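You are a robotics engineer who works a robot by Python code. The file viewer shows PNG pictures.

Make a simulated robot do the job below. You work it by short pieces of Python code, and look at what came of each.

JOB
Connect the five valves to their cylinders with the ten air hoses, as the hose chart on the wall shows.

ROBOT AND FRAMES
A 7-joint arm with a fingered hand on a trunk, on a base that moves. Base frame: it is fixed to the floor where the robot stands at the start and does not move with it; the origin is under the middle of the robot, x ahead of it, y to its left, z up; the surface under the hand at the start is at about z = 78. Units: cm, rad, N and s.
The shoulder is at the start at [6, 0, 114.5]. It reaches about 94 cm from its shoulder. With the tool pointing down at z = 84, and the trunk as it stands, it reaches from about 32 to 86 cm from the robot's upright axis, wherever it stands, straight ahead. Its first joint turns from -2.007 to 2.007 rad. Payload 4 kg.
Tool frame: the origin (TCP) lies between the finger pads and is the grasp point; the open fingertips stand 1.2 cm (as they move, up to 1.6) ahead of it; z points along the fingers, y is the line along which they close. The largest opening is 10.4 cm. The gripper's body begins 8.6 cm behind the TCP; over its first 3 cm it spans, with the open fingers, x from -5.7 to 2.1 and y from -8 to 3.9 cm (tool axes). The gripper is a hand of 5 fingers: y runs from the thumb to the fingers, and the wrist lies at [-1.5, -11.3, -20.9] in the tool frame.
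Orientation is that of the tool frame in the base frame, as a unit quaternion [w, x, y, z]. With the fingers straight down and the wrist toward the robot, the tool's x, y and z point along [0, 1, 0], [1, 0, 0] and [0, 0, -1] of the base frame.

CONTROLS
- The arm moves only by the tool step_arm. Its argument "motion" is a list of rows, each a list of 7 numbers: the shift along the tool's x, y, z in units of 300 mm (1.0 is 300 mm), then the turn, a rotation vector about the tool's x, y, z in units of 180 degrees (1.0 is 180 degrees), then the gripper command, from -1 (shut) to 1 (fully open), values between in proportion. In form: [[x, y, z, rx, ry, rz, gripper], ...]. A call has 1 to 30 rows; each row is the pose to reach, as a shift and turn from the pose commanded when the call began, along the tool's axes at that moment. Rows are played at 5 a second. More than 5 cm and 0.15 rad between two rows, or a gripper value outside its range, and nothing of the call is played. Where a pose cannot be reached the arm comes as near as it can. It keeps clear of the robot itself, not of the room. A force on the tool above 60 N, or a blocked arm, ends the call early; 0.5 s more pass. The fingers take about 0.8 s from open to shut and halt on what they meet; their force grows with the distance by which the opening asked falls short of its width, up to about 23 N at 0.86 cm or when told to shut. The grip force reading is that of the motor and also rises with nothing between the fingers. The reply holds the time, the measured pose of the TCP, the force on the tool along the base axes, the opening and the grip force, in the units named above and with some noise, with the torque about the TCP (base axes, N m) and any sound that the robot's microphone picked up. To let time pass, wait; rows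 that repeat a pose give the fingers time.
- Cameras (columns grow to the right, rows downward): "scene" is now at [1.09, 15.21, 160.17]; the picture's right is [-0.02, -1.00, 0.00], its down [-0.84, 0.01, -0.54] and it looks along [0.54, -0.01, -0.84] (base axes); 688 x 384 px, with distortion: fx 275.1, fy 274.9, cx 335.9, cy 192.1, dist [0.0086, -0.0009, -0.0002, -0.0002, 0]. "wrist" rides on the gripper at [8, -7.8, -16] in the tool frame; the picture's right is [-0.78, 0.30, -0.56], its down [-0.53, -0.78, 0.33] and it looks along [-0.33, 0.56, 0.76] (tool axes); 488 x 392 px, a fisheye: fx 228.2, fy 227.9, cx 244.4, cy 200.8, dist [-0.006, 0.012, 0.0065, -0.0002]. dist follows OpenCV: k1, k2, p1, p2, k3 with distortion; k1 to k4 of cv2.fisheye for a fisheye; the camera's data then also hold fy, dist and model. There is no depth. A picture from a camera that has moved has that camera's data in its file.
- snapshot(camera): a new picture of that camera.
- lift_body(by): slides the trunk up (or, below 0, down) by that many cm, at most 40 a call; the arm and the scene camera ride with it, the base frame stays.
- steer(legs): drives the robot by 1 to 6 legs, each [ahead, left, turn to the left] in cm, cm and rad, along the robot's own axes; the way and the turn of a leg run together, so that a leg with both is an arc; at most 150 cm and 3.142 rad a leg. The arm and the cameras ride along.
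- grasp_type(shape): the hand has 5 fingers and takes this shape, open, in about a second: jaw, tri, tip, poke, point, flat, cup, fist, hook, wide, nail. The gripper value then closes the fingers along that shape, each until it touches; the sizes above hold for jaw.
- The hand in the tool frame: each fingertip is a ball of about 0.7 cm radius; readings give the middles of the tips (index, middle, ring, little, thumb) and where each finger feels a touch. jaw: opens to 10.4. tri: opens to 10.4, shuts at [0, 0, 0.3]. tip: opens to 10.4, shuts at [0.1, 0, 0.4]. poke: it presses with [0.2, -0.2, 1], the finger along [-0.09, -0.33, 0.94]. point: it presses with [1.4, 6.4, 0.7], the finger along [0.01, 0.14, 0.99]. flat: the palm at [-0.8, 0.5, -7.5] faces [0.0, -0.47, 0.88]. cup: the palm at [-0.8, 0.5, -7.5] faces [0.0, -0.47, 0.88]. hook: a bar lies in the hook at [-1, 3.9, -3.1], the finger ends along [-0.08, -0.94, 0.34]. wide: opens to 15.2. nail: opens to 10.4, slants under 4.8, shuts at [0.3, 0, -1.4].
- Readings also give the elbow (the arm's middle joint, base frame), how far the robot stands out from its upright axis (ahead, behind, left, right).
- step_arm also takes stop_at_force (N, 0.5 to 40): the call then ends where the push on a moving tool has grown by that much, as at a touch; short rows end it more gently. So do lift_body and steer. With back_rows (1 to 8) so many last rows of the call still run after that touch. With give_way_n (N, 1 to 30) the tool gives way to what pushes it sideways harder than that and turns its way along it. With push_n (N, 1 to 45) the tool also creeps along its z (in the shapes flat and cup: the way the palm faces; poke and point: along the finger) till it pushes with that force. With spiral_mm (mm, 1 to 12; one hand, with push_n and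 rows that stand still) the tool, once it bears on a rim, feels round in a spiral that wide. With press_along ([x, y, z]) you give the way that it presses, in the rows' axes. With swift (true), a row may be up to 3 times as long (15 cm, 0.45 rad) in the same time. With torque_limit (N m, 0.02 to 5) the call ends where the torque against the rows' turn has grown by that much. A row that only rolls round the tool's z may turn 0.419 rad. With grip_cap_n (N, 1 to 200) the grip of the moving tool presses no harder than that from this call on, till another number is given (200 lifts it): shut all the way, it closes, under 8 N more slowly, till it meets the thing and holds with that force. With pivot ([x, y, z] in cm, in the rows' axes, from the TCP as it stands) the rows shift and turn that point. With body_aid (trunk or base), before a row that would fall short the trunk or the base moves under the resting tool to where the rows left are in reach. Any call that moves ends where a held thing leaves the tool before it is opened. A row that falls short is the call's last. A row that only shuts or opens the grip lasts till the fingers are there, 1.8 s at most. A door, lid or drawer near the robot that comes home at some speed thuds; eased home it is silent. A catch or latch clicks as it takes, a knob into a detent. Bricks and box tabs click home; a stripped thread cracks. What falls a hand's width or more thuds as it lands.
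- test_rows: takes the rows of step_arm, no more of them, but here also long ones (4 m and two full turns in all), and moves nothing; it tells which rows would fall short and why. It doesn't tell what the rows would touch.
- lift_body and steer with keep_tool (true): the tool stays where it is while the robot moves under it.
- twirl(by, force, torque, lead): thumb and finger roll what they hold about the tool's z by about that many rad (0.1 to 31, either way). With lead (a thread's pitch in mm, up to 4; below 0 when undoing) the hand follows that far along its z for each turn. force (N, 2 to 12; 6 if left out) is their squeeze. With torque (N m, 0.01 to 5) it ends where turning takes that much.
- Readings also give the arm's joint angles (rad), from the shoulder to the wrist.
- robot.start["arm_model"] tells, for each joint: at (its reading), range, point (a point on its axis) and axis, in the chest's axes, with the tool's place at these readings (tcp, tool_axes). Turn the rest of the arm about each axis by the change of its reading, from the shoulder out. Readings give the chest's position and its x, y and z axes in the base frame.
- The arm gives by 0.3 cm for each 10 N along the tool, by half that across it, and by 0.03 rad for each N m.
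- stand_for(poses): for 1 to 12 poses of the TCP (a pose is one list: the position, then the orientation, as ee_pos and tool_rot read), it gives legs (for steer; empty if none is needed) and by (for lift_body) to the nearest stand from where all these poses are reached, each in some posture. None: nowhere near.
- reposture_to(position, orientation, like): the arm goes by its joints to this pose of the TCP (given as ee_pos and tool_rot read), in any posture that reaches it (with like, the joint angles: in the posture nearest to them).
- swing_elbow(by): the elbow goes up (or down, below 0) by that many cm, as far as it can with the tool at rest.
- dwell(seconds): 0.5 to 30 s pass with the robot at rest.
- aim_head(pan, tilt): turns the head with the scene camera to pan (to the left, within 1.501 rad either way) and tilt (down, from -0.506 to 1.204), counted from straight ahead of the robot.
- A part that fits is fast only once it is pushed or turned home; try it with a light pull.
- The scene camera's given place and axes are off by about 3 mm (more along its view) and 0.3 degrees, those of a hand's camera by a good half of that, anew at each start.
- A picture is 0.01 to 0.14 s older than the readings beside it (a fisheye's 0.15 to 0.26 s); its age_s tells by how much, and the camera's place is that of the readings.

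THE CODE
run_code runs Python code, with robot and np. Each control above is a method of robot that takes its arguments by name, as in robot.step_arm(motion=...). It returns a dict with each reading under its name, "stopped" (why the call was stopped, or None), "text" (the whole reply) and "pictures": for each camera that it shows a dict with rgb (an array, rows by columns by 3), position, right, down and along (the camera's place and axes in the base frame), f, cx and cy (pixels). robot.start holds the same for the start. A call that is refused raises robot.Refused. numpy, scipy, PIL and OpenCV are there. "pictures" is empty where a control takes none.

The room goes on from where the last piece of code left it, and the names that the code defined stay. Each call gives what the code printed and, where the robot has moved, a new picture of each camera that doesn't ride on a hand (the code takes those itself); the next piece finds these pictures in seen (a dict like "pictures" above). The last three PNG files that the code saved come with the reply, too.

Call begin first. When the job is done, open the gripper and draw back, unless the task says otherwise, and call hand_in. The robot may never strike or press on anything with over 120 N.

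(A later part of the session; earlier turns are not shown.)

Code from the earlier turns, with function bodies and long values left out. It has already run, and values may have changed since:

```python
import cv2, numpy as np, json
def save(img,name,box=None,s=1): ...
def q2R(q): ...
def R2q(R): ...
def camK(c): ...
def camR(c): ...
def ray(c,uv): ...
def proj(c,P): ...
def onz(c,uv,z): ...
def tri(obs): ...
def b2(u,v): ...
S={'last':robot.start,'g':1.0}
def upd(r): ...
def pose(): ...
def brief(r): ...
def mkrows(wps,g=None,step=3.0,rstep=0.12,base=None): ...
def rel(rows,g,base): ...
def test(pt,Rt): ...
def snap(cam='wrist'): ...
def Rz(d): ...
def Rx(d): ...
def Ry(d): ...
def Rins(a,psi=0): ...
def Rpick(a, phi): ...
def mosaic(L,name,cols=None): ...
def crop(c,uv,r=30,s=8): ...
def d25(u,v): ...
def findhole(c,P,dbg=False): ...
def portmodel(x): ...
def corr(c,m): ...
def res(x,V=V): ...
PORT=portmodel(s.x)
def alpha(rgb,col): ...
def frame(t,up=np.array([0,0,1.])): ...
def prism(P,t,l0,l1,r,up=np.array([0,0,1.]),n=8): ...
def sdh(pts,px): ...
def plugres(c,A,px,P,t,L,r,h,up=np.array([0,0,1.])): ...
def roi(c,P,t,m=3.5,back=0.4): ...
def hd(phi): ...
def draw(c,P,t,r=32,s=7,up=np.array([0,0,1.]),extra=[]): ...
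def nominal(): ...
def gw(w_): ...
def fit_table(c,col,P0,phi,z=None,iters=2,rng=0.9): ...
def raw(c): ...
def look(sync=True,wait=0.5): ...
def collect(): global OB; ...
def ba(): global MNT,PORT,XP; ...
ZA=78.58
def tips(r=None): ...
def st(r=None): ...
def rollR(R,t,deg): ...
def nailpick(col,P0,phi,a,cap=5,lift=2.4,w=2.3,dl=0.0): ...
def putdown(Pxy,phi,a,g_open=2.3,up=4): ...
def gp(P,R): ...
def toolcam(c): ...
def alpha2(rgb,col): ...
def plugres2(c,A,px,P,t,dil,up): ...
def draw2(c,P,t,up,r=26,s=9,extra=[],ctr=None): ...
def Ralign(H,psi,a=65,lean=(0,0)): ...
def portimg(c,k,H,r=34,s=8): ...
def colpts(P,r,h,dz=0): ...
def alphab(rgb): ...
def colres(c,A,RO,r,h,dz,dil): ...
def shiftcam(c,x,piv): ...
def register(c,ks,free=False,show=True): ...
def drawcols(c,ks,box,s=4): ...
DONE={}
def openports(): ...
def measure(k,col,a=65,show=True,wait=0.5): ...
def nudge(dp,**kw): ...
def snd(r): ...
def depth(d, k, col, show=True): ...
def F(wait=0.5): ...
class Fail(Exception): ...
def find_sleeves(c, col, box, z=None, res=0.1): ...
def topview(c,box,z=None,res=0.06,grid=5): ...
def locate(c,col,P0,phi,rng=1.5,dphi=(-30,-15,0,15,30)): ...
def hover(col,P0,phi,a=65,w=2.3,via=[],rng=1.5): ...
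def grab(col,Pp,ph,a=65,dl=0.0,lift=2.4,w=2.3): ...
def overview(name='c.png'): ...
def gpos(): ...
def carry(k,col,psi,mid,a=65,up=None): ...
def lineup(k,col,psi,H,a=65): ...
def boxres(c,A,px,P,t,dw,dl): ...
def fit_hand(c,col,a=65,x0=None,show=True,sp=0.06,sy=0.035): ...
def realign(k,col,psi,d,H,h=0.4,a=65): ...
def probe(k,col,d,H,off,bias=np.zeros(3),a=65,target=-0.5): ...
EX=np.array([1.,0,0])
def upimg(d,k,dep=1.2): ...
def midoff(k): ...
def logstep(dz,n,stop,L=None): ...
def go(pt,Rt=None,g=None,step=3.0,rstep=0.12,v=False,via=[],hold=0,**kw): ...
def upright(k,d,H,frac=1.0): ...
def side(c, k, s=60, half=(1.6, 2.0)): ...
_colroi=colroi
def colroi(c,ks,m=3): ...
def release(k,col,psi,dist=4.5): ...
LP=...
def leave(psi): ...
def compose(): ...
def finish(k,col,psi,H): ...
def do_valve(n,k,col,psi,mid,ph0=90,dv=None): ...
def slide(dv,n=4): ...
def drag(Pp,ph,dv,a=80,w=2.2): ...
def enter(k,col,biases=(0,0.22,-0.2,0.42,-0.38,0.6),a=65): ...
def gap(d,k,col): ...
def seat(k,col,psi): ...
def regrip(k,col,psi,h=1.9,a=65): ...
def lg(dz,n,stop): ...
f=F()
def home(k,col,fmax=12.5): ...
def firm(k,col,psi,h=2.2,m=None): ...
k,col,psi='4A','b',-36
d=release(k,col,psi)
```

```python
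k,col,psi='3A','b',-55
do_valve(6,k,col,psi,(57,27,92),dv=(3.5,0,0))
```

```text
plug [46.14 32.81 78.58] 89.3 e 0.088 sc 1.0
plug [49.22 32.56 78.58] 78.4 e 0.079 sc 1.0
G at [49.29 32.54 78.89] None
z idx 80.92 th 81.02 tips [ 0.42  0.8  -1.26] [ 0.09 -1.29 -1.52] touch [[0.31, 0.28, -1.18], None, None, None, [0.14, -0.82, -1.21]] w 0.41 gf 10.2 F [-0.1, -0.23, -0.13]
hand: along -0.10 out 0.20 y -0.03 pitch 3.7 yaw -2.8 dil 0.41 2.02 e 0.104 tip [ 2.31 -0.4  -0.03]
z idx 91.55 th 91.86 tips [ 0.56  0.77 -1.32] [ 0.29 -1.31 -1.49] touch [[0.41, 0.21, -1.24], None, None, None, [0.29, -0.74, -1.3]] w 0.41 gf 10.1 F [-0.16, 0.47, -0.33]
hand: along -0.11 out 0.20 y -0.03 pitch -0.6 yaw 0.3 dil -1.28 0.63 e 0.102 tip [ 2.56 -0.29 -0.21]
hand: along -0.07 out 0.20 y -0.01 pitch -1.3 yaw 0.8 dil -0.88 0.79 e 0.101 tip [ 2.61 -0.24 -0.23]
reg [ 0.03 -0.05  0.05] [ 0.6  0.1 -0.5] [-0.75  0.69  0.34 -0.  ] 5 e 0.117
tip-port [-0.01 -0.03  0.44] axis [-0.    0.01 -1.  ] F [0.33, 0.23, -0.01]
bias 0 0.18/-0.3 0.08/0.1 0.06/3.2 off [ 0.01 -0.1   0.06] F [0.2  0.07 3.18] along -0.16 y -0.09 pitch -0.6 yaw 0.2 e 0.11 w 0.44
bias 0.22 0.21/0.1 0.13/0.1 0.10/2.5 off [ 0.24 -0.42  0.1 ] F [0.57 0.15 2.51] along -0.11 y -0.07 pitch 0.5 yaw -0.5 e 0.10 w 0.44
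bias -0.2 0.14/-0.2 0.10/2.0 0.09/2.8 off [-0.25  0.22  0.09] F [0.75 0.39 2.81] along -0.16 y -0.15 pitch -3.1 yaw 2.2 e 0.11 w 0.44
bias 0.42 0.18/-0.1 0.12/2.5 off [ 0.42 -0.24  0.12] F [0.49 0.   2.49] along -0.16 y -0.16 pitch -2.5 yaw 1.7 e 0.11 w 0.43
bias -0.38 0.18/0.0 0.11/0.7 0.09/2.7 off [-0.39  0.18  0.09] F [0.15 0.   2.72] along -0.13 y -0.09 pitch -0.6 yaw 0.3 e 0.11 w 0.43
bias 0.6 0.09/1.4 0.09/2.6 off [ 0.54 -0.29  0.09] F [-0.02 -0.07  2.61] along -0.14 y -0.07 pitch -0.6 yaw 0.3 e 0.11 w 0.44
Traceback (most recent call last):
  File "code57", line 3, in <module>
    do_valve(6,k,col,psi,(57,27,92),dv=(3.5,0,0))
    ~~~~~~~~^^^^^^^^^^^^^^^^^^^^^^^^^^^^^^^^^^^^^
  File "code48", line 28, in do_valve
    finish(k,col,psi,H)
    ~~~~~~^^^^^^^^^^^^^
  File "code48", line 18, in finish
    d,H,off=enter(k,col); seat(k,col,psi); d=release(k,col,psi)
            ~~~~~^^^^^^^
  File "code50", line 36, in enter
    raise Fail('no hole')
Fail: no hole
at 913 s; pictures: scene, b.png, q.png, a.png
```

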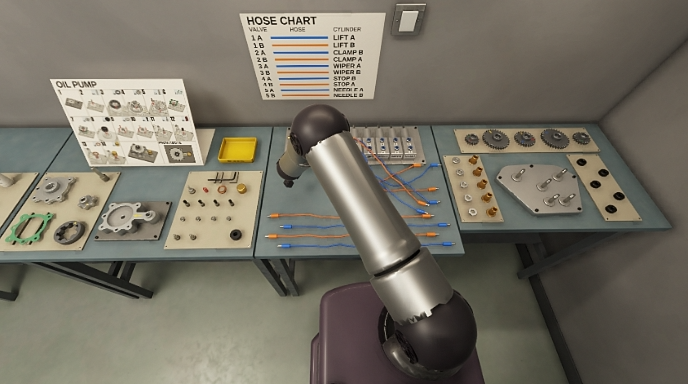

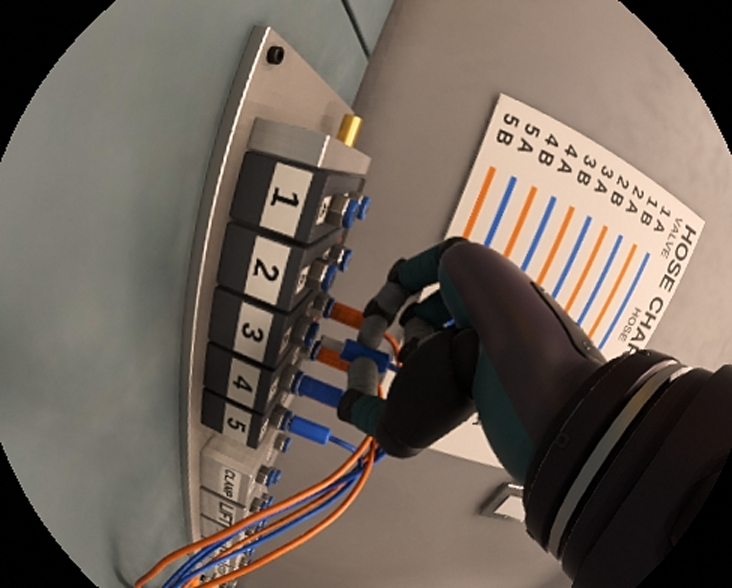

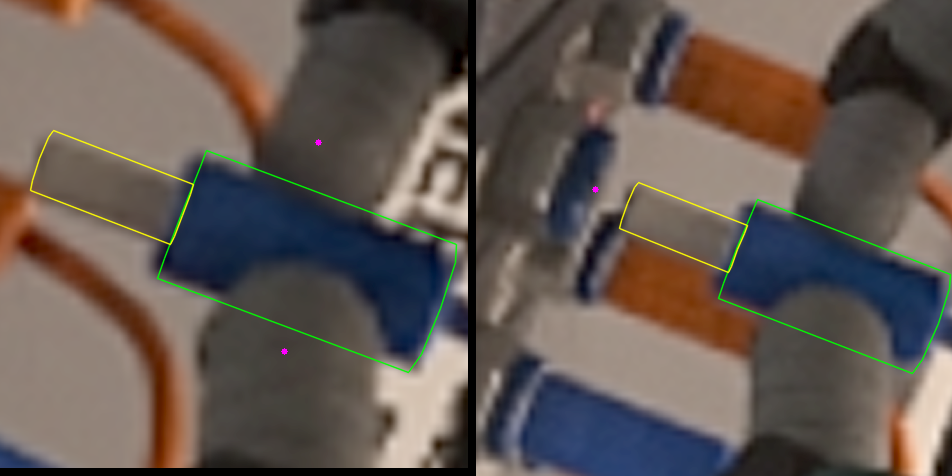

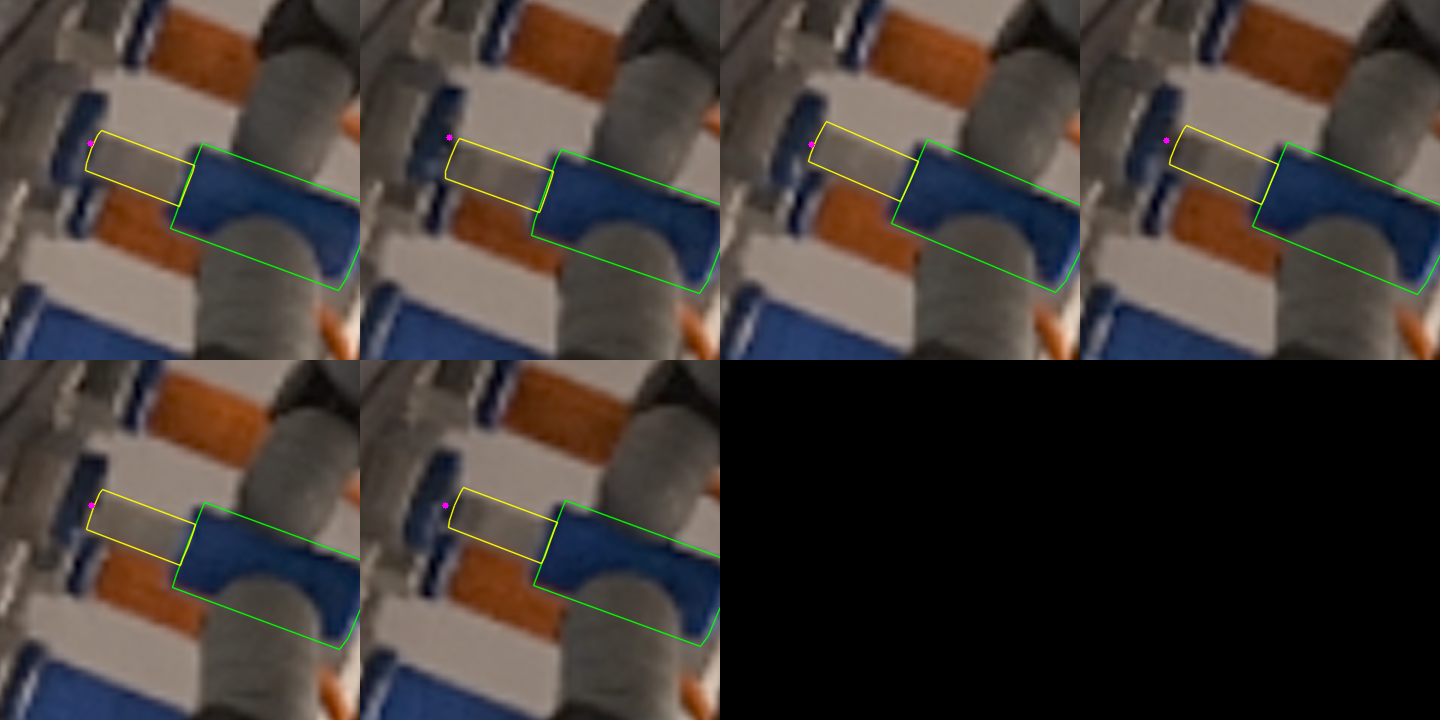

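```python
def enter(k,col,biases=(0.05,0.22,-0.12,0.38,-0.28,0.54),a=65):
    L=[]; S['cur']=None
    def M():
        d,H,off=measure(k,col,a,show=False); return d,H,off,np.array(d['r']['mean force'])
    d,H,off,f=M()
    for b in biases:
        v=PORT[k]-d['position']; v[2]=0; v/=np.linalg.norm(v); log=[]; fixes=0; lifts=0
        if f[2]>0.8:
            nudge([0,0,0.1+f[2]/15],step=0.15); d,H,off,f=M()
        for i in range(30):
            z=off[2]; e=(v*b-off)*[1,1,0]; en=np.linalg.norm(e)
            p,R=d['pose']; ctr=(p+R@H['P']-PORT[k])*[1,1,0]
            if z<=-0.45: break
            if z>-0.06:
                if f[2]>1.7:
                    if en>0.08 and lifts<2 and z>0.02: lifts+=1; nudge([0,0,0.08+f[2]/15],step=0.15); log.append('^')
                    elif z>0.02 or f[2]>3.5: break
                    else: nudge([0,0,-0.1])
                elif f[2]>0.7 or z<0.03: nudge(np.r_[e[:2]*0.5*(z>0.03),-0.1])
                elif en>0.06 and i<22: nudge(np.r_[e[:2]*0.85,-max(0,z-0.25)],step=0.3); log.append('>')
                else: nudge(np.r_[e[:2]*0.7,-max(0.09,(z-0.15))],step=0.15)
            else:
                e2=(-ctr*0.7+np.r_[f[:2],0]*0.03*(np.linalg.norm(f[:2])>0.8))*(f[2]>1.3); n2=np.linalg.norm(e2)
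                if n2>0.25: e2*=0.25/n2
                if f[2]>4.6 and n2>0.06 and fixes<5: fixes+=1; nudge(e2,step=0.1); log.append(f"[{e2[0]:.2f},{e2[1]:.2f}]")
                elif f[2]>6.5: break
                else: nudge(e2+[0,0,-0.16],step=0.1)
            d,H,off,f=M()
            if off[2]<0.16: log.append(f"{off[2]:.2f}/{f[2]:.1f}")
            if H['x'][0]<-0.6: break
        z=off[2]
        print('bias',b,' '.join(log),'off',off,'F',f,f"along {H['x'][0]:.2f} y {H['x'][2]:.2f} pitch {np.degrees(H['x'][3]):.1f} yaw {np.degrees(H['x'][4]):.1f} e {H['e']:.2f} w {d['r']['width']}")
        L.append(portimg(d,k,H,r=30,s=6)); mosaic(L,'a.png',4); S['L']=L[-1:]
        if z<=-0.38: return d,H,off
        if z<-0.12: raise Fail('wedged')
        if H['e']>0.25 or abs(H['x'][0])>0.6: raise Fail('plug shifted')
    raise Fail('no hole')
d,H,off=enter(k,col,(0.1,0.27,-0.08,0.43,-0.25))
```

```text
bias 0.1 > > > 0.09/-0.5 0.10/-0.2 0.01/-0.1 -0.13/1.0 -0.25/2.6 -0.31/4.0 -0.37/4.8 [-0.06,-0.02] -0.50/3.0 off [ 0.01  0.06 -0.5 ] F [1.8  1.14 2.98] along -0.22 y -0.08 pitch -1.9 yaw 1.3 e 0.10 w 0.47
at 927 s; pictures: scene, a.png
```

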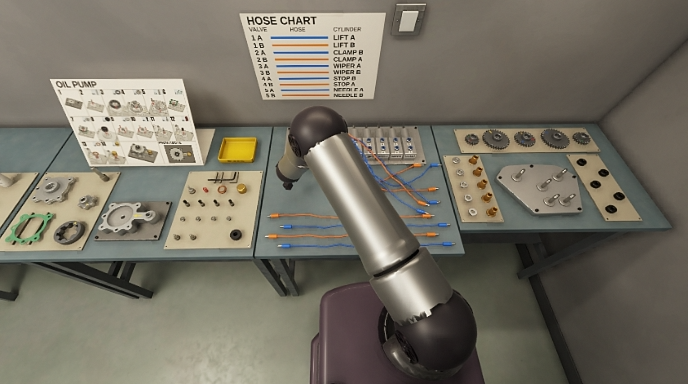

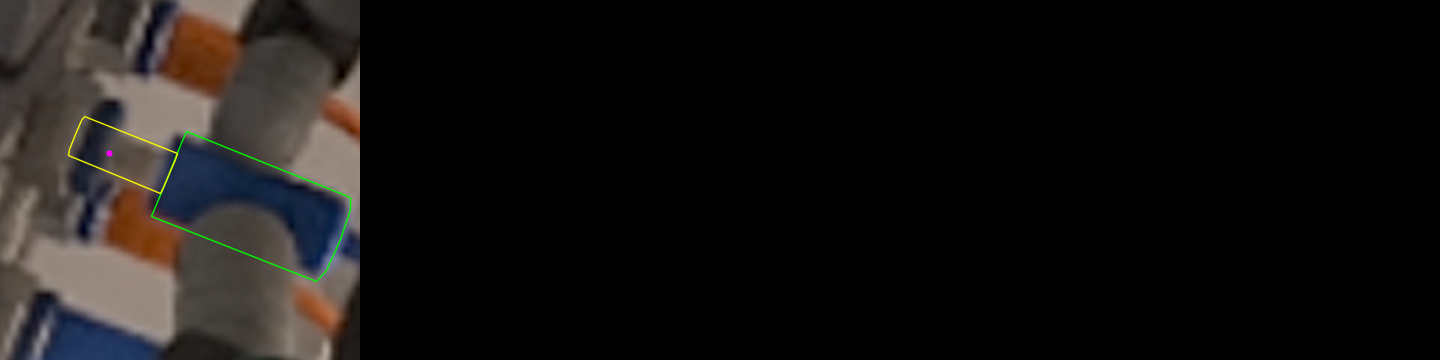

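```python
seat(k,col,psi); d=release(k,col,psi); leave(psi)
go(*gp((60,30,94),Rins(65,-70))); print(S['last']['elbow'])
r=upd(robot.swing_elbow(by=-15)); print(r['elbow'])
overview()
```

```text
open: gap 0.71 mid [0.11 0.39 1.94]
push 4.5 6.5 8.2 10.3 13.2 9.3* 10.6* 15.3* [-2.8   0.07 15.28] mid [0.03 0.18 1.45] ['heard: snap']
pull 9.7 7.0 4.6 2.5 0.4 0.3 -1.4 -3.4 mid [-0.11  0.05  1.79] []
home 0.4 5.4 5.4 7.0 8.9 10.8 12.3 15.2 gap 0.02 mid [0.02 0.2  1.5 ]
[29.82, 21.44, 129.17]
[39.78, 8.29, 113.86]
at 977 s; pictures: scene, a.png, c.png
```

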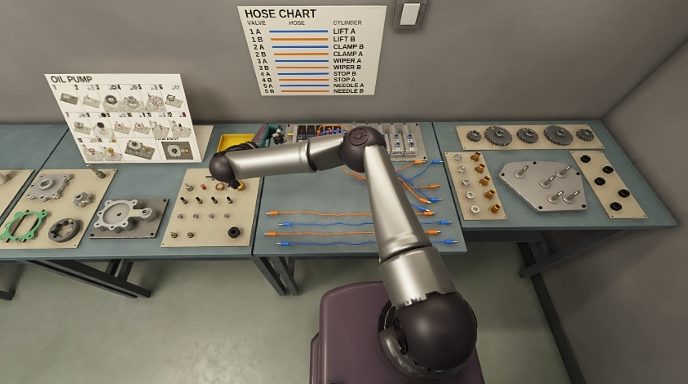

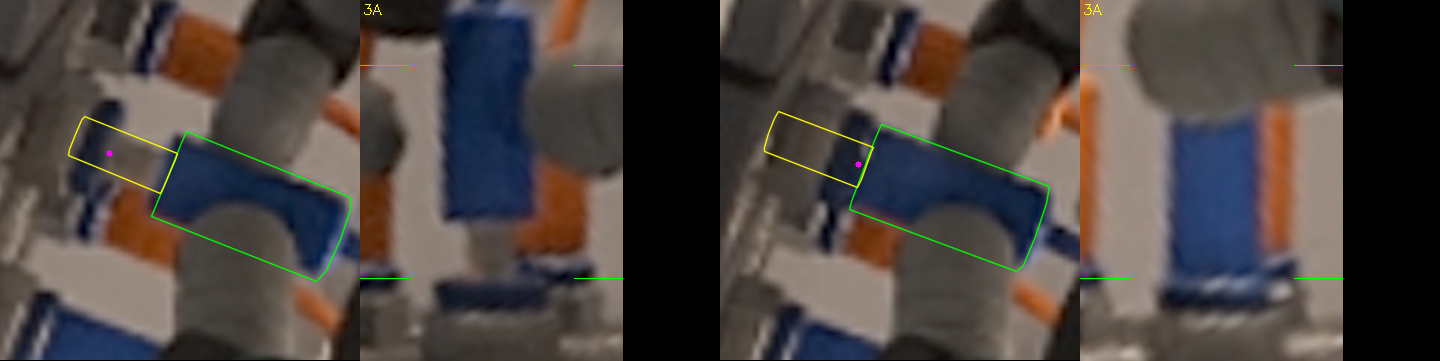

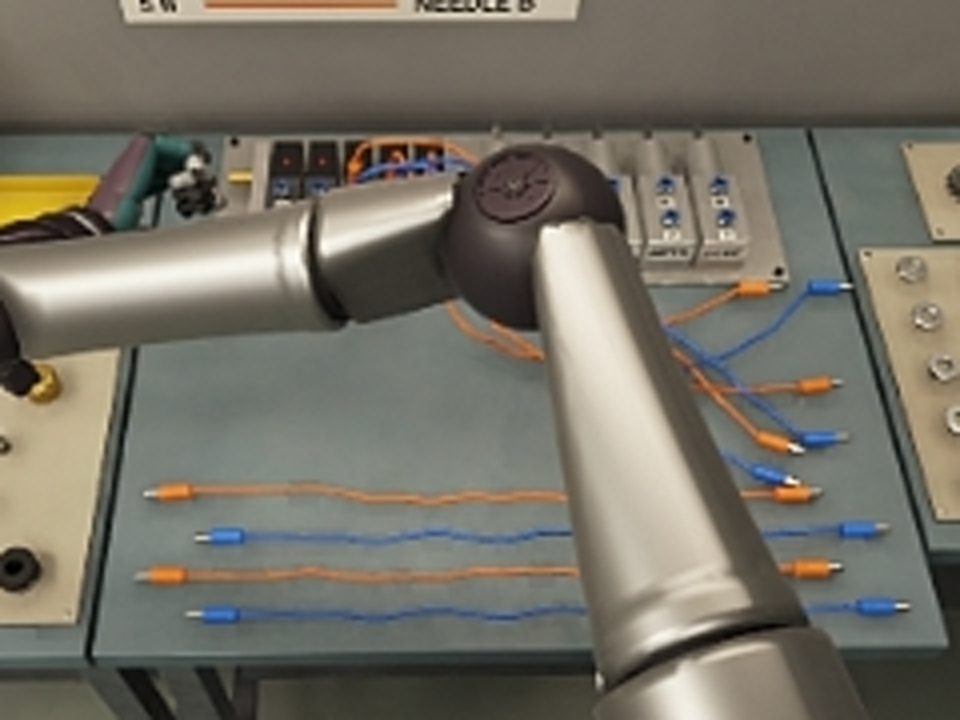

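```python
r=upd(robot.swing_elbow(by=15)); print(r['elbow'],r['trunk travel left (down, up)'])
k,col,psi='2B','o',-72
do_valve(7,k,col,psi,(55,28,92))
```

```text
[28.84, 21.74, 128.72] [-71.1, 27.9]
plug [43.81 34.69 78.58] 93.8 e 0.104 sc 0.98
G at [43.85 34.49 78.85] [None, None, None, None, [-0.27, -2.24, -0.62]]
z idx 81.04 th 81.07 tips [ 0.38  0.71 -1.33] [ 0.16 -1.34 -1.45] touch [[0.35, 0.27, -1.26], None, None, None, [0.21, -0.72, -1.23]] w 0.51 gf 4.7 F [0.08, 0.27, -0.3]
hand: along -0.08 out 0.18 y 0.05 pitch 2.2 yaw -1.7 dil 0.37 1.89 e 0.139 tip [ 2.39 -0.34 -0.09]
z idx 91.77 th 92.01 tips [ 0.38  0.71 -1.33] [ 0.16 -1.34 -1.45] touch [[0.27, 0.46, -1.26], None, None, None, [0.23, -0.91, -1.28]] w 0.52 gf 5.2 F [-0.17, 0.31, 0.08]
hand: along -0.01 out 0.19 y 0.02 pitch -1.1 yaw 0.7 dil -0.37 1.19 e 0.135 tip [ 2.51 -0.27 -0.19]
hand: along 0.02 out 0.20 y -0.04 pitch -2.9 yaw 2.0 dil -0.43 1.08 e 0.098 tip [ 2.6  -0.26 -0.29]
reg [-0.   -0.03  0.19] [-0.5  1.4  0.4] [-1.31  0.69  0.34 -0.  ] 3 e 0.088
tip-port [-0.05 -0.    0.41] axis [-0.01 -0.01 -1.  ] F [-0.37, 0.1, 0.13]
bias 0.05 > > > > > 0.11/0.1 -0.05/-0.0 -0.10/0.5 -0.15/1.2 -0.25/3.8 -0.32/4.6 [-0.05,-0.07] -0.33/5.3 -0.50/4.1 off [-0.01  0.02 -0.5 ] F [0.17 0.96 4.12] along -0.20 y -0.07 pitch -2.5 yaw 1.7 e 0.12 w 0.54
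open: gap 0.68 mid [0.28 0.25 1.92]
push 3.8 5.6 7.7 9.8 12.0 15.3 10.6* 14.0* [-1.17 -1.04 14.02] mid [-0.1   0.28  1.54] ['heard: snap']
pull 11.0 6.1 3.8 1.8 -0.1 0.5 -0.1 -3.2 mid [-0.2   0.23  1.76] []
home -0.0 4.2 4.8 6.1 9.4 11.0 12.9 gap 0.08 mid [-0.11  0.22  1.61]
at 1068 s; pictures: scene, a.png, c.png
```

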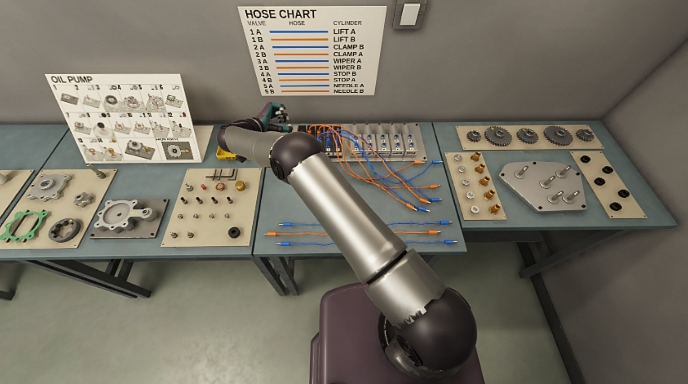

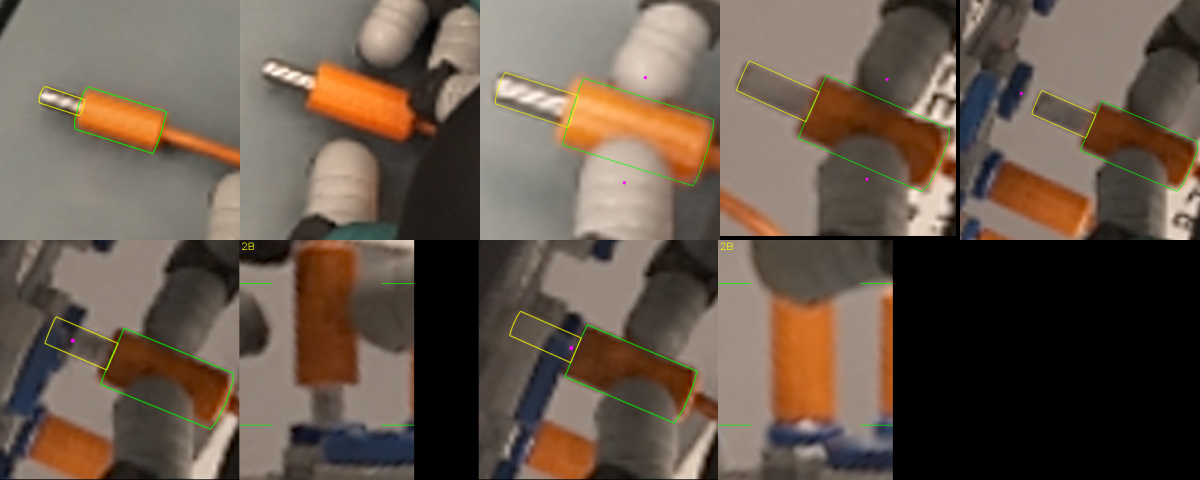

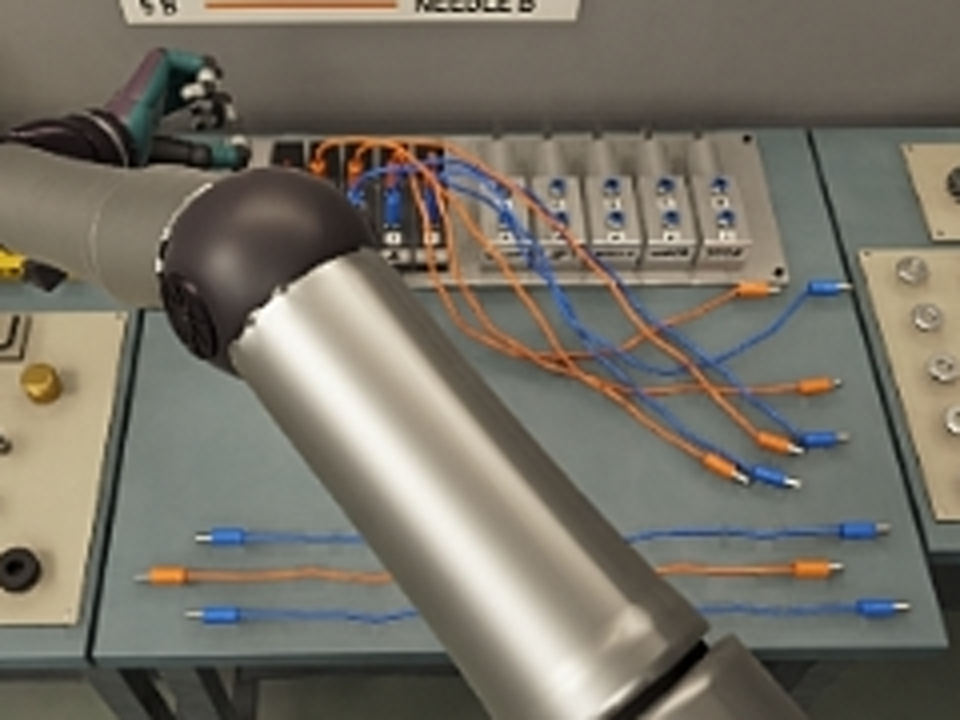

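```python
def openports(): return list(PORT)
def colroi(c,ks,m=3):
    out=_colroi(c,ks,m)
    for j in list(DONE):
        if (PORT[j]-c['position'])@c['along']<2: continue
        pts=proj(c,prism(PORT[j],np.array([0,0,1.]),0.12,4.0,0.62,EX))
        for k in list(out):
            out[k]=out[k][sdh(pts,out[k])>(2 if k!=j else (1.5 if DONE[j]=='b' else 0.3))]
            if len(out[k])<25: del out[k]
    return out
k,col,psi='2A','b',-57
do_valve(8,k,col,psi,(54,28,92))
```

```text
plug [39.76 30.1  78.58] 89.6 e 0.094 sc 1.0
G at [39.7  30.   78.89] None
z idx 81.02 th 81.12 tips [ 0.47  0.8  -1.3 ] [ 0.27 -1.27 -1.49] touch [[0.38, 0.42, -1.08], None, None, None, [0.48, -0.8, -1.2]] w 0.42 gf 9.6 F [0.3, -0.06, -0.31]
hand: along -0.13 out 0.20 y -0.03 pitch 3.3 yaw -2.5 dil 0.33 1.89 e 0.116 tip [ 2.42 -0.38 -0.06]
z idx 91.78 th 92.05 tips [ 0.47  0.8  -1.3 ] [ 0.32 -1.24 -1.63] touch [[0.38, 0.42, -1.25], None, None, None, [0.35, -0.76, -1.25]] w 0.41 gf 10.4 F [-0.01, 0.29, -0.3]
hand: along -0.05 out 0.21 y -0.09 pitch -0.9 yaw 0.6 dil -1.35 0.61 e 0.171 tip [ 2.58 -0.28 -0.25]
hand: along -0.04 out 0.21 y -0.06 pitch -0.9 yaw 0.5 dil -0.95 0.54 e 0.111 tip [ 2.56 -0.26 -0.19]
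reg [-0.01 -0.09  0.07] [-0.3  0.6 -0.2] [-1.17  0.69  0.34 -0.  ] 7 e 0.144
tip-port [-0.01  0.04  0.44] axis [ 0.   -0.01 -1.  ] F [0.16, 0.35, -0.05]
bias 0.05 0.10/0.0 > 0.08/-0.2 > 0.05/0.2 > 0.08/-0.0 > 0.15/-0.5 0.06/-0.1 0.01/0.8 -0.00/3.0 -0.20/2.9 -0.27/3.4 -0.32/5.1 -0.46/4.0 off [ 0.08  0.01 -0.46] F [0.43 0.16 4.03] along -0.22 y -0.07 pitch -2.4 yaw 1.6 e 0.11 w 0.34
open: gap 0.74 mid [0.22 0.34 1.99]
push 4.8 7.1 9.3 11.1 13.7 14.1 12.6* 15.3* [-2.06  0.03 15.33] mid [-0.15  0.28  1.66] ['heard: snap']
pull 11.7 5.6 3.1 1.8 0.0 -0.2 -2.5 -3.7 mid [-0.08  0.15  1.91] []
home 0.4 3.9 4.8 6.9 8.8 10.5 13.6 gap 0.02 mid [-0.05  0.22  1.69]
at 1158 s; pictures: scene, a.png, c.png
```

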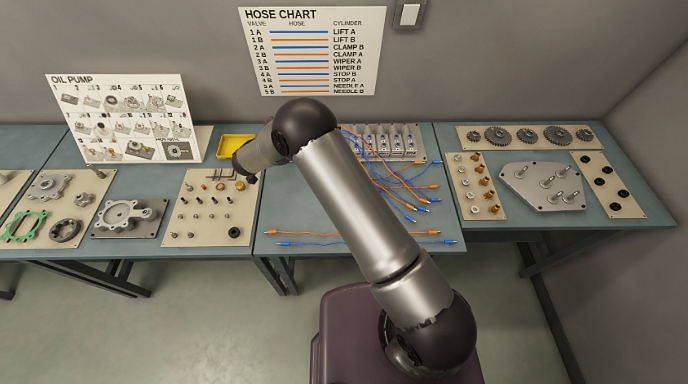

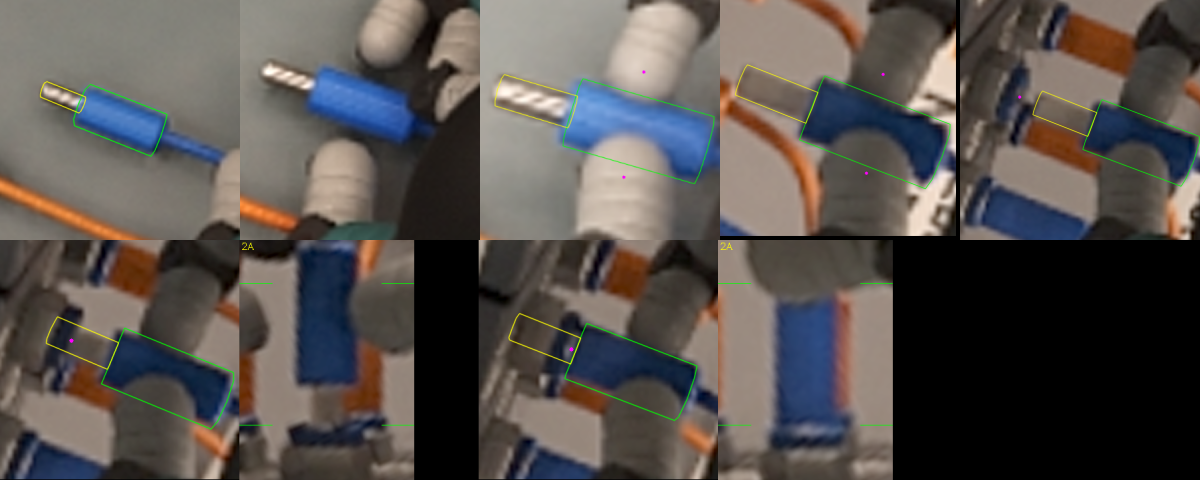

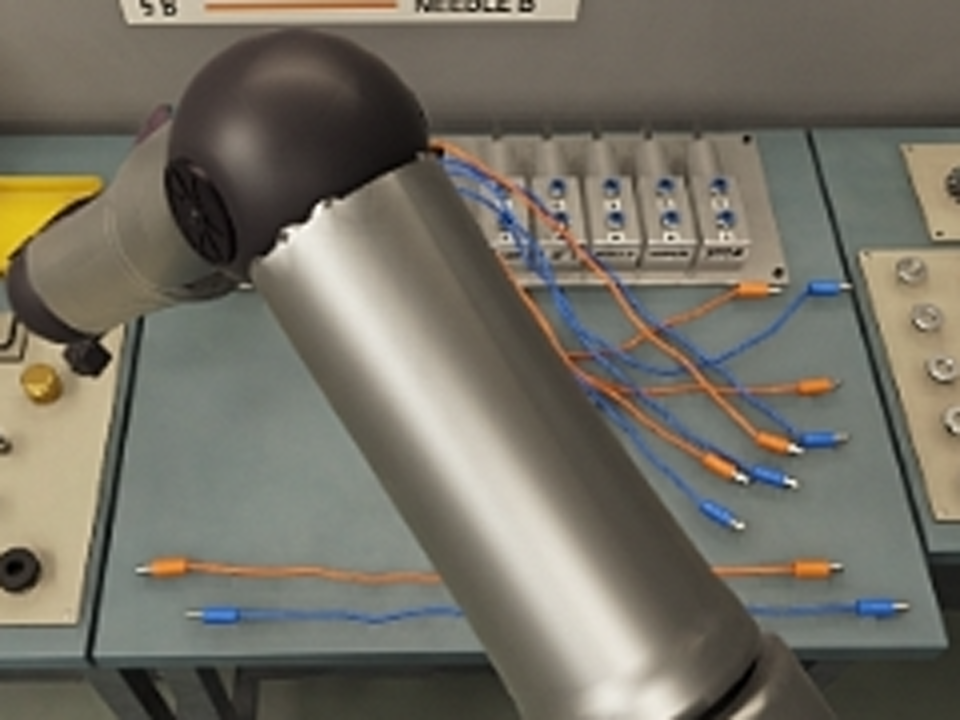

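```python
k,col,psi='1B','o',-72
LP[9]=np.array([37.0,34.5,ZA])
do_valve(9,k,col,psi,(52,29,92))
```

```text
plug [37.14 34.48 78.58] 92.9 e 0.113 sc 1.0
G at [37.08 34.41 78.87] [None, None, None, None, [-0.2, -2.25, -0.76]]
z idx 81.06 th 81.18 tips [ 0.42  0.9  -1.28] [ 0.27 -1.27 -1.48] touch [[0.5, 0.42, -1.41], None, None, None, [0.28, -0.72, -1.34]] w 0.61 gf 4.2 F [0.01, -0.01, 0.0]
hand: along -0.15 out 0.19 y -0.02 pitch 0.0 yaw -0.0 dil 0.38 1.89 e 0.134 tip [ 2.44 -0.21 -0.19]
z idx 91.82 th 91.94 tips [ 0.38  0.8  -1.4 ] [ 0.33 -1.46 -1.57] touch [[0.45, 0.36, -1.19], None, None, None, [0.2, -0.77, -1.31]] w 0.55 gf 4.4 F [-0.19, -0.47, -0.18]
hand: along -0.01 out 0.20 y -0.00 pitch -5.0 yaw 3.7 dil -0.35 1.29 e 0.133 tip [ 2.66 -0.17 -0.44]
hand: along -0.01 out 0.21 y -0.07 pitch -3.9 yaw 2.7 dil -0.33 1.15 e 0.114 tip [ 2.58 -0.13 -0.25]
reg [ 0.02 -0.01  0.07] [-1.1  0.1  0.7] [-1.3   0.69  0.34 -0.  ] 4 e 0.129
tip-port [ 0.04 -0.08  0.42] axis [-0.01 -0.02 -1.  ] F [0.33, 0.04, -0.08]
bias 0.05 > 0.13/-0.0 0.02/-0.1 -0.01/0.0 -0.12/0.8 -0.18/1.5 -0.25/2.9 -0.31/4.0 -0.34/7.7 [-0.05,0.05] -0.36/6.5 [-0.07,0.08] -0.51/4.1 off [-0.07  0.2  -0.51] F [0.27 0.62 4.09] along -0.12 y -0.20 pitch -6.5 yaw 4.6 e 0.11 w 0.49
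open: gap 0.56 mid [0.1  0.29 1.87]
no collars
push 2.8 6.2 8.7 10.5 12.5 16.0 12.6* 16.9* [-1.31 -0.01 16.93] mid [0.   0.31 1.38] ['heard: snap']
pull 12.2 8.7 2.7 1.8 0.5 -3.0 -2.9 -3.5 mid [-0.02  0.23  1.98] []
Traceback (most recent call last):
  File "code48", line 28, in do_valve
    finish(k,col,psi,H)
    ~~~~~~^^^^^^^^^^^^^
  File "code48", line 18, in finish
    d,H,off=enter(k,col); seat(k,col,psi); d=release(k,col,psi)
                          ~~~~^^^^^^^^^^^
  File "code53", line 50, in seat
    if firm(k,col,psi,h=min(max(g_,0.55)+1.65,2.6),m=m): return
       ~~~~^^^^^^^^^^^^^^^^^^^^^^^^^^^^^^^^^^^^^^^^^^^^
  File "code56", line 31, in firm
    if f[2]>-3.0 or m2[2]-m0[2]>0.6: L.append(upimg(d,k)); mosaic(L,'a.png'); raise Fail('pull')
                                                                              ^^^^^^^^^^^^^^^^^^
Fail: pull
at 1230 s; pictures: scene, b.png, q.png, a.png
```

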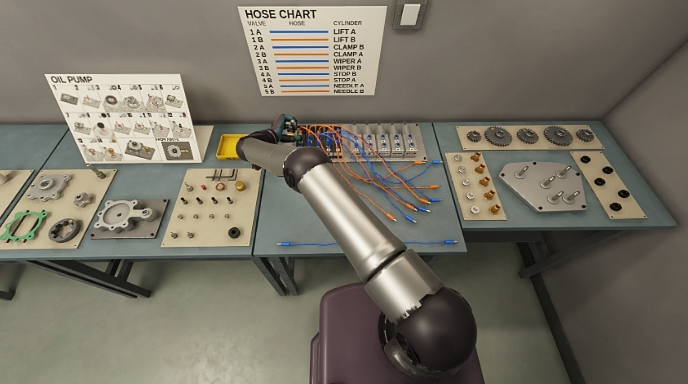

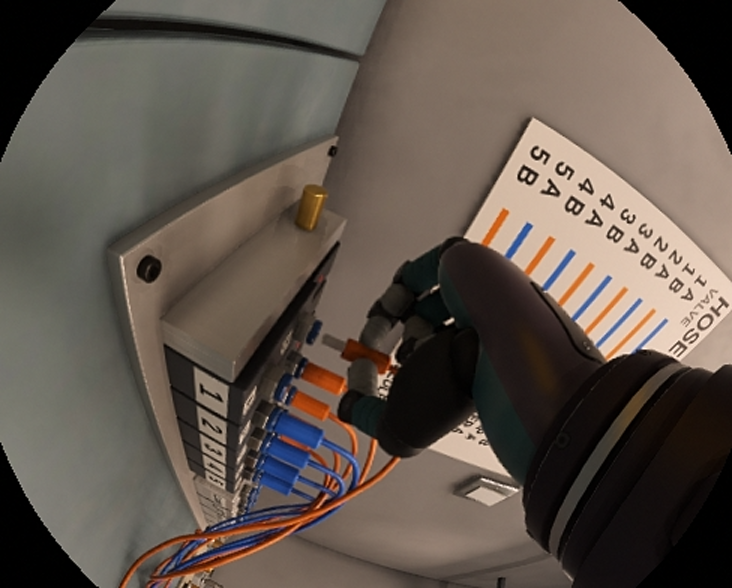

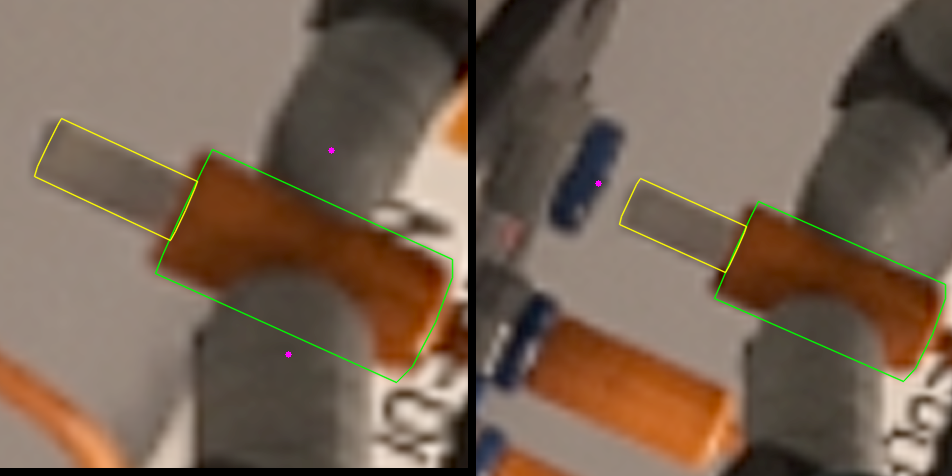

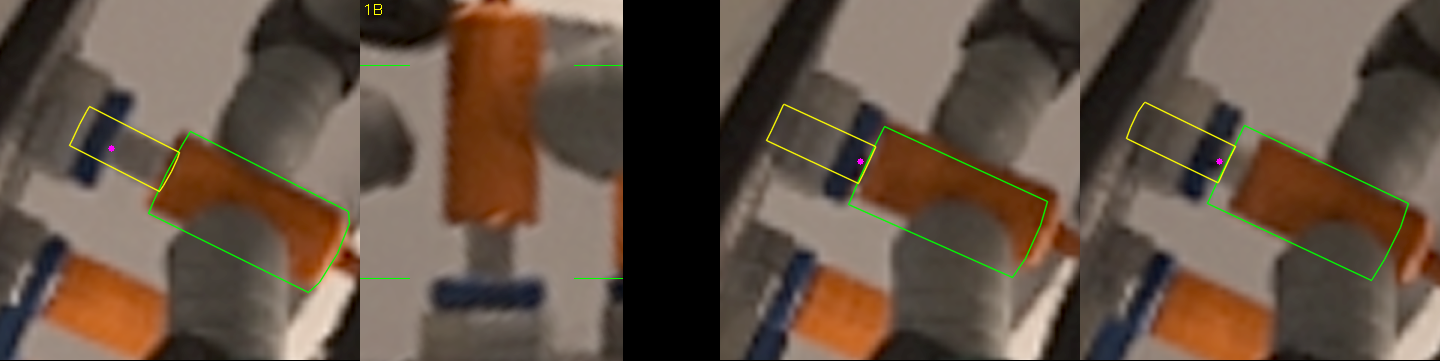

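```python
S['L']=[]
lg(0.1,5,lambda f,g_:f[2]<-7 or g_>0.6)
print('down')
nudge([0,0,-0.3],step=0.15)
lg(-0.17,14,lambda f,g_:f[2]>19)
mosaic(S['L'],'a.png',9)
```

```text
mid [-0.01  0.22  2.3 ] F [ 1.81  0.11 -1.8 ] gap 0.65 []
down
mid [0.15 0.15 2.19] F [ 3.52 -0.44  3.98] gap 0.71 []
mid [0.16 0.22 2.06] F [ 0.65 -0.25  5.57] gap 0.62 []
mid [0.12 0.21 1.99] F [1.83 0.05 7.45] gap 0.56 []
mid [0.04 0.37 1.94] F [ 1.63 -0.15  9.38] gap 0.53 []
mid [0.18 0.19 1.85] F [ 0.62 -0.05 10.51] gap 0.44 []
mid [0.18 0.22 1.78] F [ 0.59 -1.04 13.11] gap 0.38 []
mid [-0.02  0.28  1.44] F [-1.2  -0.8  10.92] gap 0.05 []
mid [-0.03  0.29  1.42] F [-2.44 -2.38 14.39] gap 0.05 []
mid [-0.05  0.3   1.39] F [-3.19 -1.36 15.98] gap 0.05 []
mid [-0.04  0.31  1.36] F [-3.12 -1.47 17.61] gap 0.05 []
mid [-0.03  0.24  1.29] F [-3.76 -0.88 17.48] gap 0.05 []
mid [-0.11  0.36  1.24] F [-3.96 -1.23 19.01] gap 0.02 []
at 1246 s; pictures: scene, a.png
```

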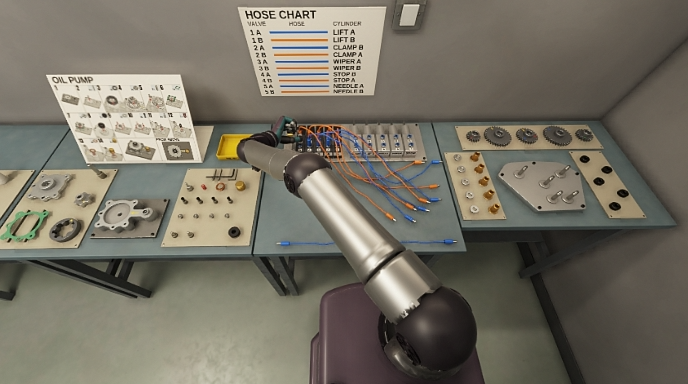

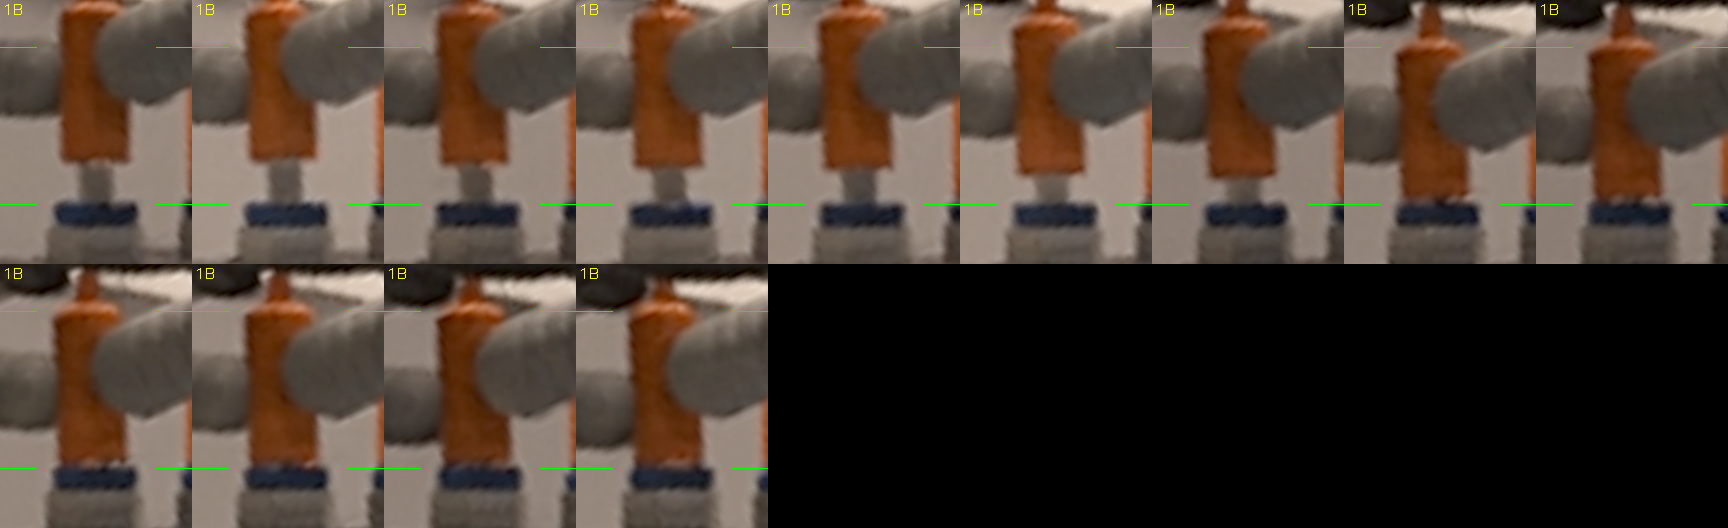

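```python
S['L']=[]
nudge([0.1,-0.05,0.6],step=0.15); f=F(); print(f); nudge(np.r_[f[:2]*0.04,0.2]); 
lg(0.1,12,lambda f,g_:f[2]<-6.5 or g_>0.3)
```

```text
[-3.77  0.79 10.16]
mid [0.08 0.27 1.26] F [0.4  1.54 5.  ] gap 0.05 []
mid [0.09 0.24 1.27] F [0.98 0.75 4.83] gap 0.05 []
mid [0.12 0.27 1.32] F [3.12 1.15 2.21] gap 0.05 []
mid [0.06 0.3  1.35] F [2.59 1.24 0.27] gap 0.02 []
mid [0.05 0.19 1.38] F [ 4.23  1.63 -1.3 ] gap 0.08 []
mid [-0.    0.2   1.39] F [ 3.33  2.05 -3.22] gap 0.08 []
mid [0.01 0.13 1.37] F [ 4.48  2.29 -4.99] gap 0.05 []
mid [-0.    0.13  1.43] F [ 4.93  2.   -5.19] gap 0.05 []
no collars
mid [0.12 0.2  1.46] F [ 5.36  2.16 -7.11] gap 0.05 []
at 1260 s; pictures: scene
```

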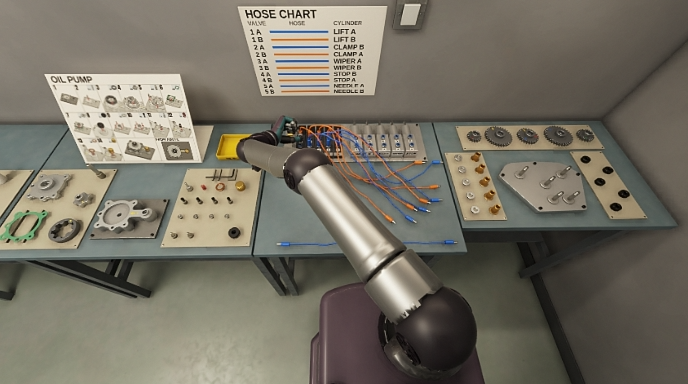

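```python
nudge([0,0,-0.3],step=0.15)
for i in range(5):
    f=F(); print(f)
    if np.linalg.norm(f[:2])<0.8: break
    nudge(np.r_[f[:2]*0.04,0])
for i in range(10):
    r=nudge(np.r_[f[:2]*0.035,0.1],step=0.1); d,m=midoff(k); f=np.array(d['r']['mean force']); g_=gap(d,k,col); print(m,f,round(g_,2),snd(r))
    if f[2]<-6.5 or g_>0.25: break
```

```text
[ 5.27  2.05 -3.32]
[ 0.62  0.78 -2.56]
[ 0.19  0.44 -3.28]
[0.13 0.26 1.44] [-0.8  -1.26 -5.38] 0.08 []
[0.09 0.25 1.49] [-1.14 -0.31 -9.26] 0.05 []
at 1269 s; pictures: scene
```

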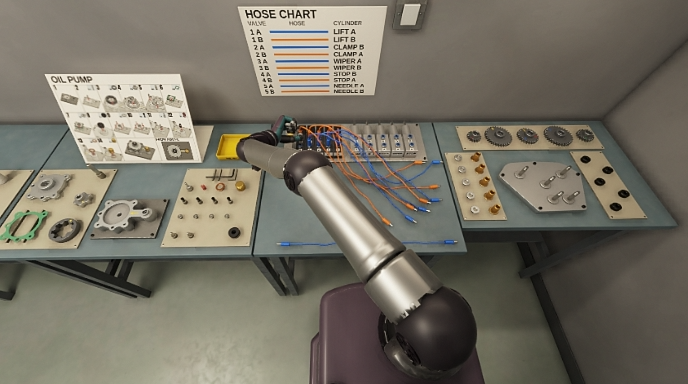

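```python
nudge([0,0,0.0-0.45],step=0.15)
home(k,col,fmax=13); DONE[k]=col; S['L']=[]; d=release(k,col,psi); print(gap(d,k,col)); leave(psi)
k,col,psi='2A','b',-36
regrip(k,col,psi,h=1.8)
def pulltest(k,col,fmin=-6.5):
    for i in range(4):
        f=F()
        if np.linalg.norm(f[:2])<0.8: break
        nudge(np.r_[f[:2]*0.04,0])
    for i in range(10):
        r=nudge(np.r_[f[:2]*0.035,0.1],step=0.1); d,m=midoff(k); f=np.array(d['r']['mean force']); g_=gap(d,k,col); print(m,f,round(g_,2),snd(r))
        if f[2]<fmin or g_>0.25: break
pulltest(k,col)
```

```text
home 7.0 9.6 11.1 12.6 14.8 gap 0.05 mid [0.22 0.17 1.17]
0.04999999999999849
gap 0.02 [-0.13  0.07  1.84]
z idx 86.12 th 86.22 tips [ 0.27  1.   -1.4 ] [ 0.25 -1.18 -1.57] touch [[0.35, 0.56, -1.01], None, None, None, [0.37, -0.56, -1.34]] w 0.62 gf 23.1 F [0.4, 0.79, 0.38]
[-0.2   0.09  1.85] [-2.12 -1.57 -0.51] 0.02 []
[-0.18  0.06  1.88] [-0.53 -0.26 -3.89] 0.02 []
[-0.19  0.06  1.84] [ 1.25  0.47 -6.31] 0.02 []
[-0.23  0.08  1.94] [-0.19  1.16 -7.44] 0.02 []
at 1302 s; pictures: scene, a.png
```

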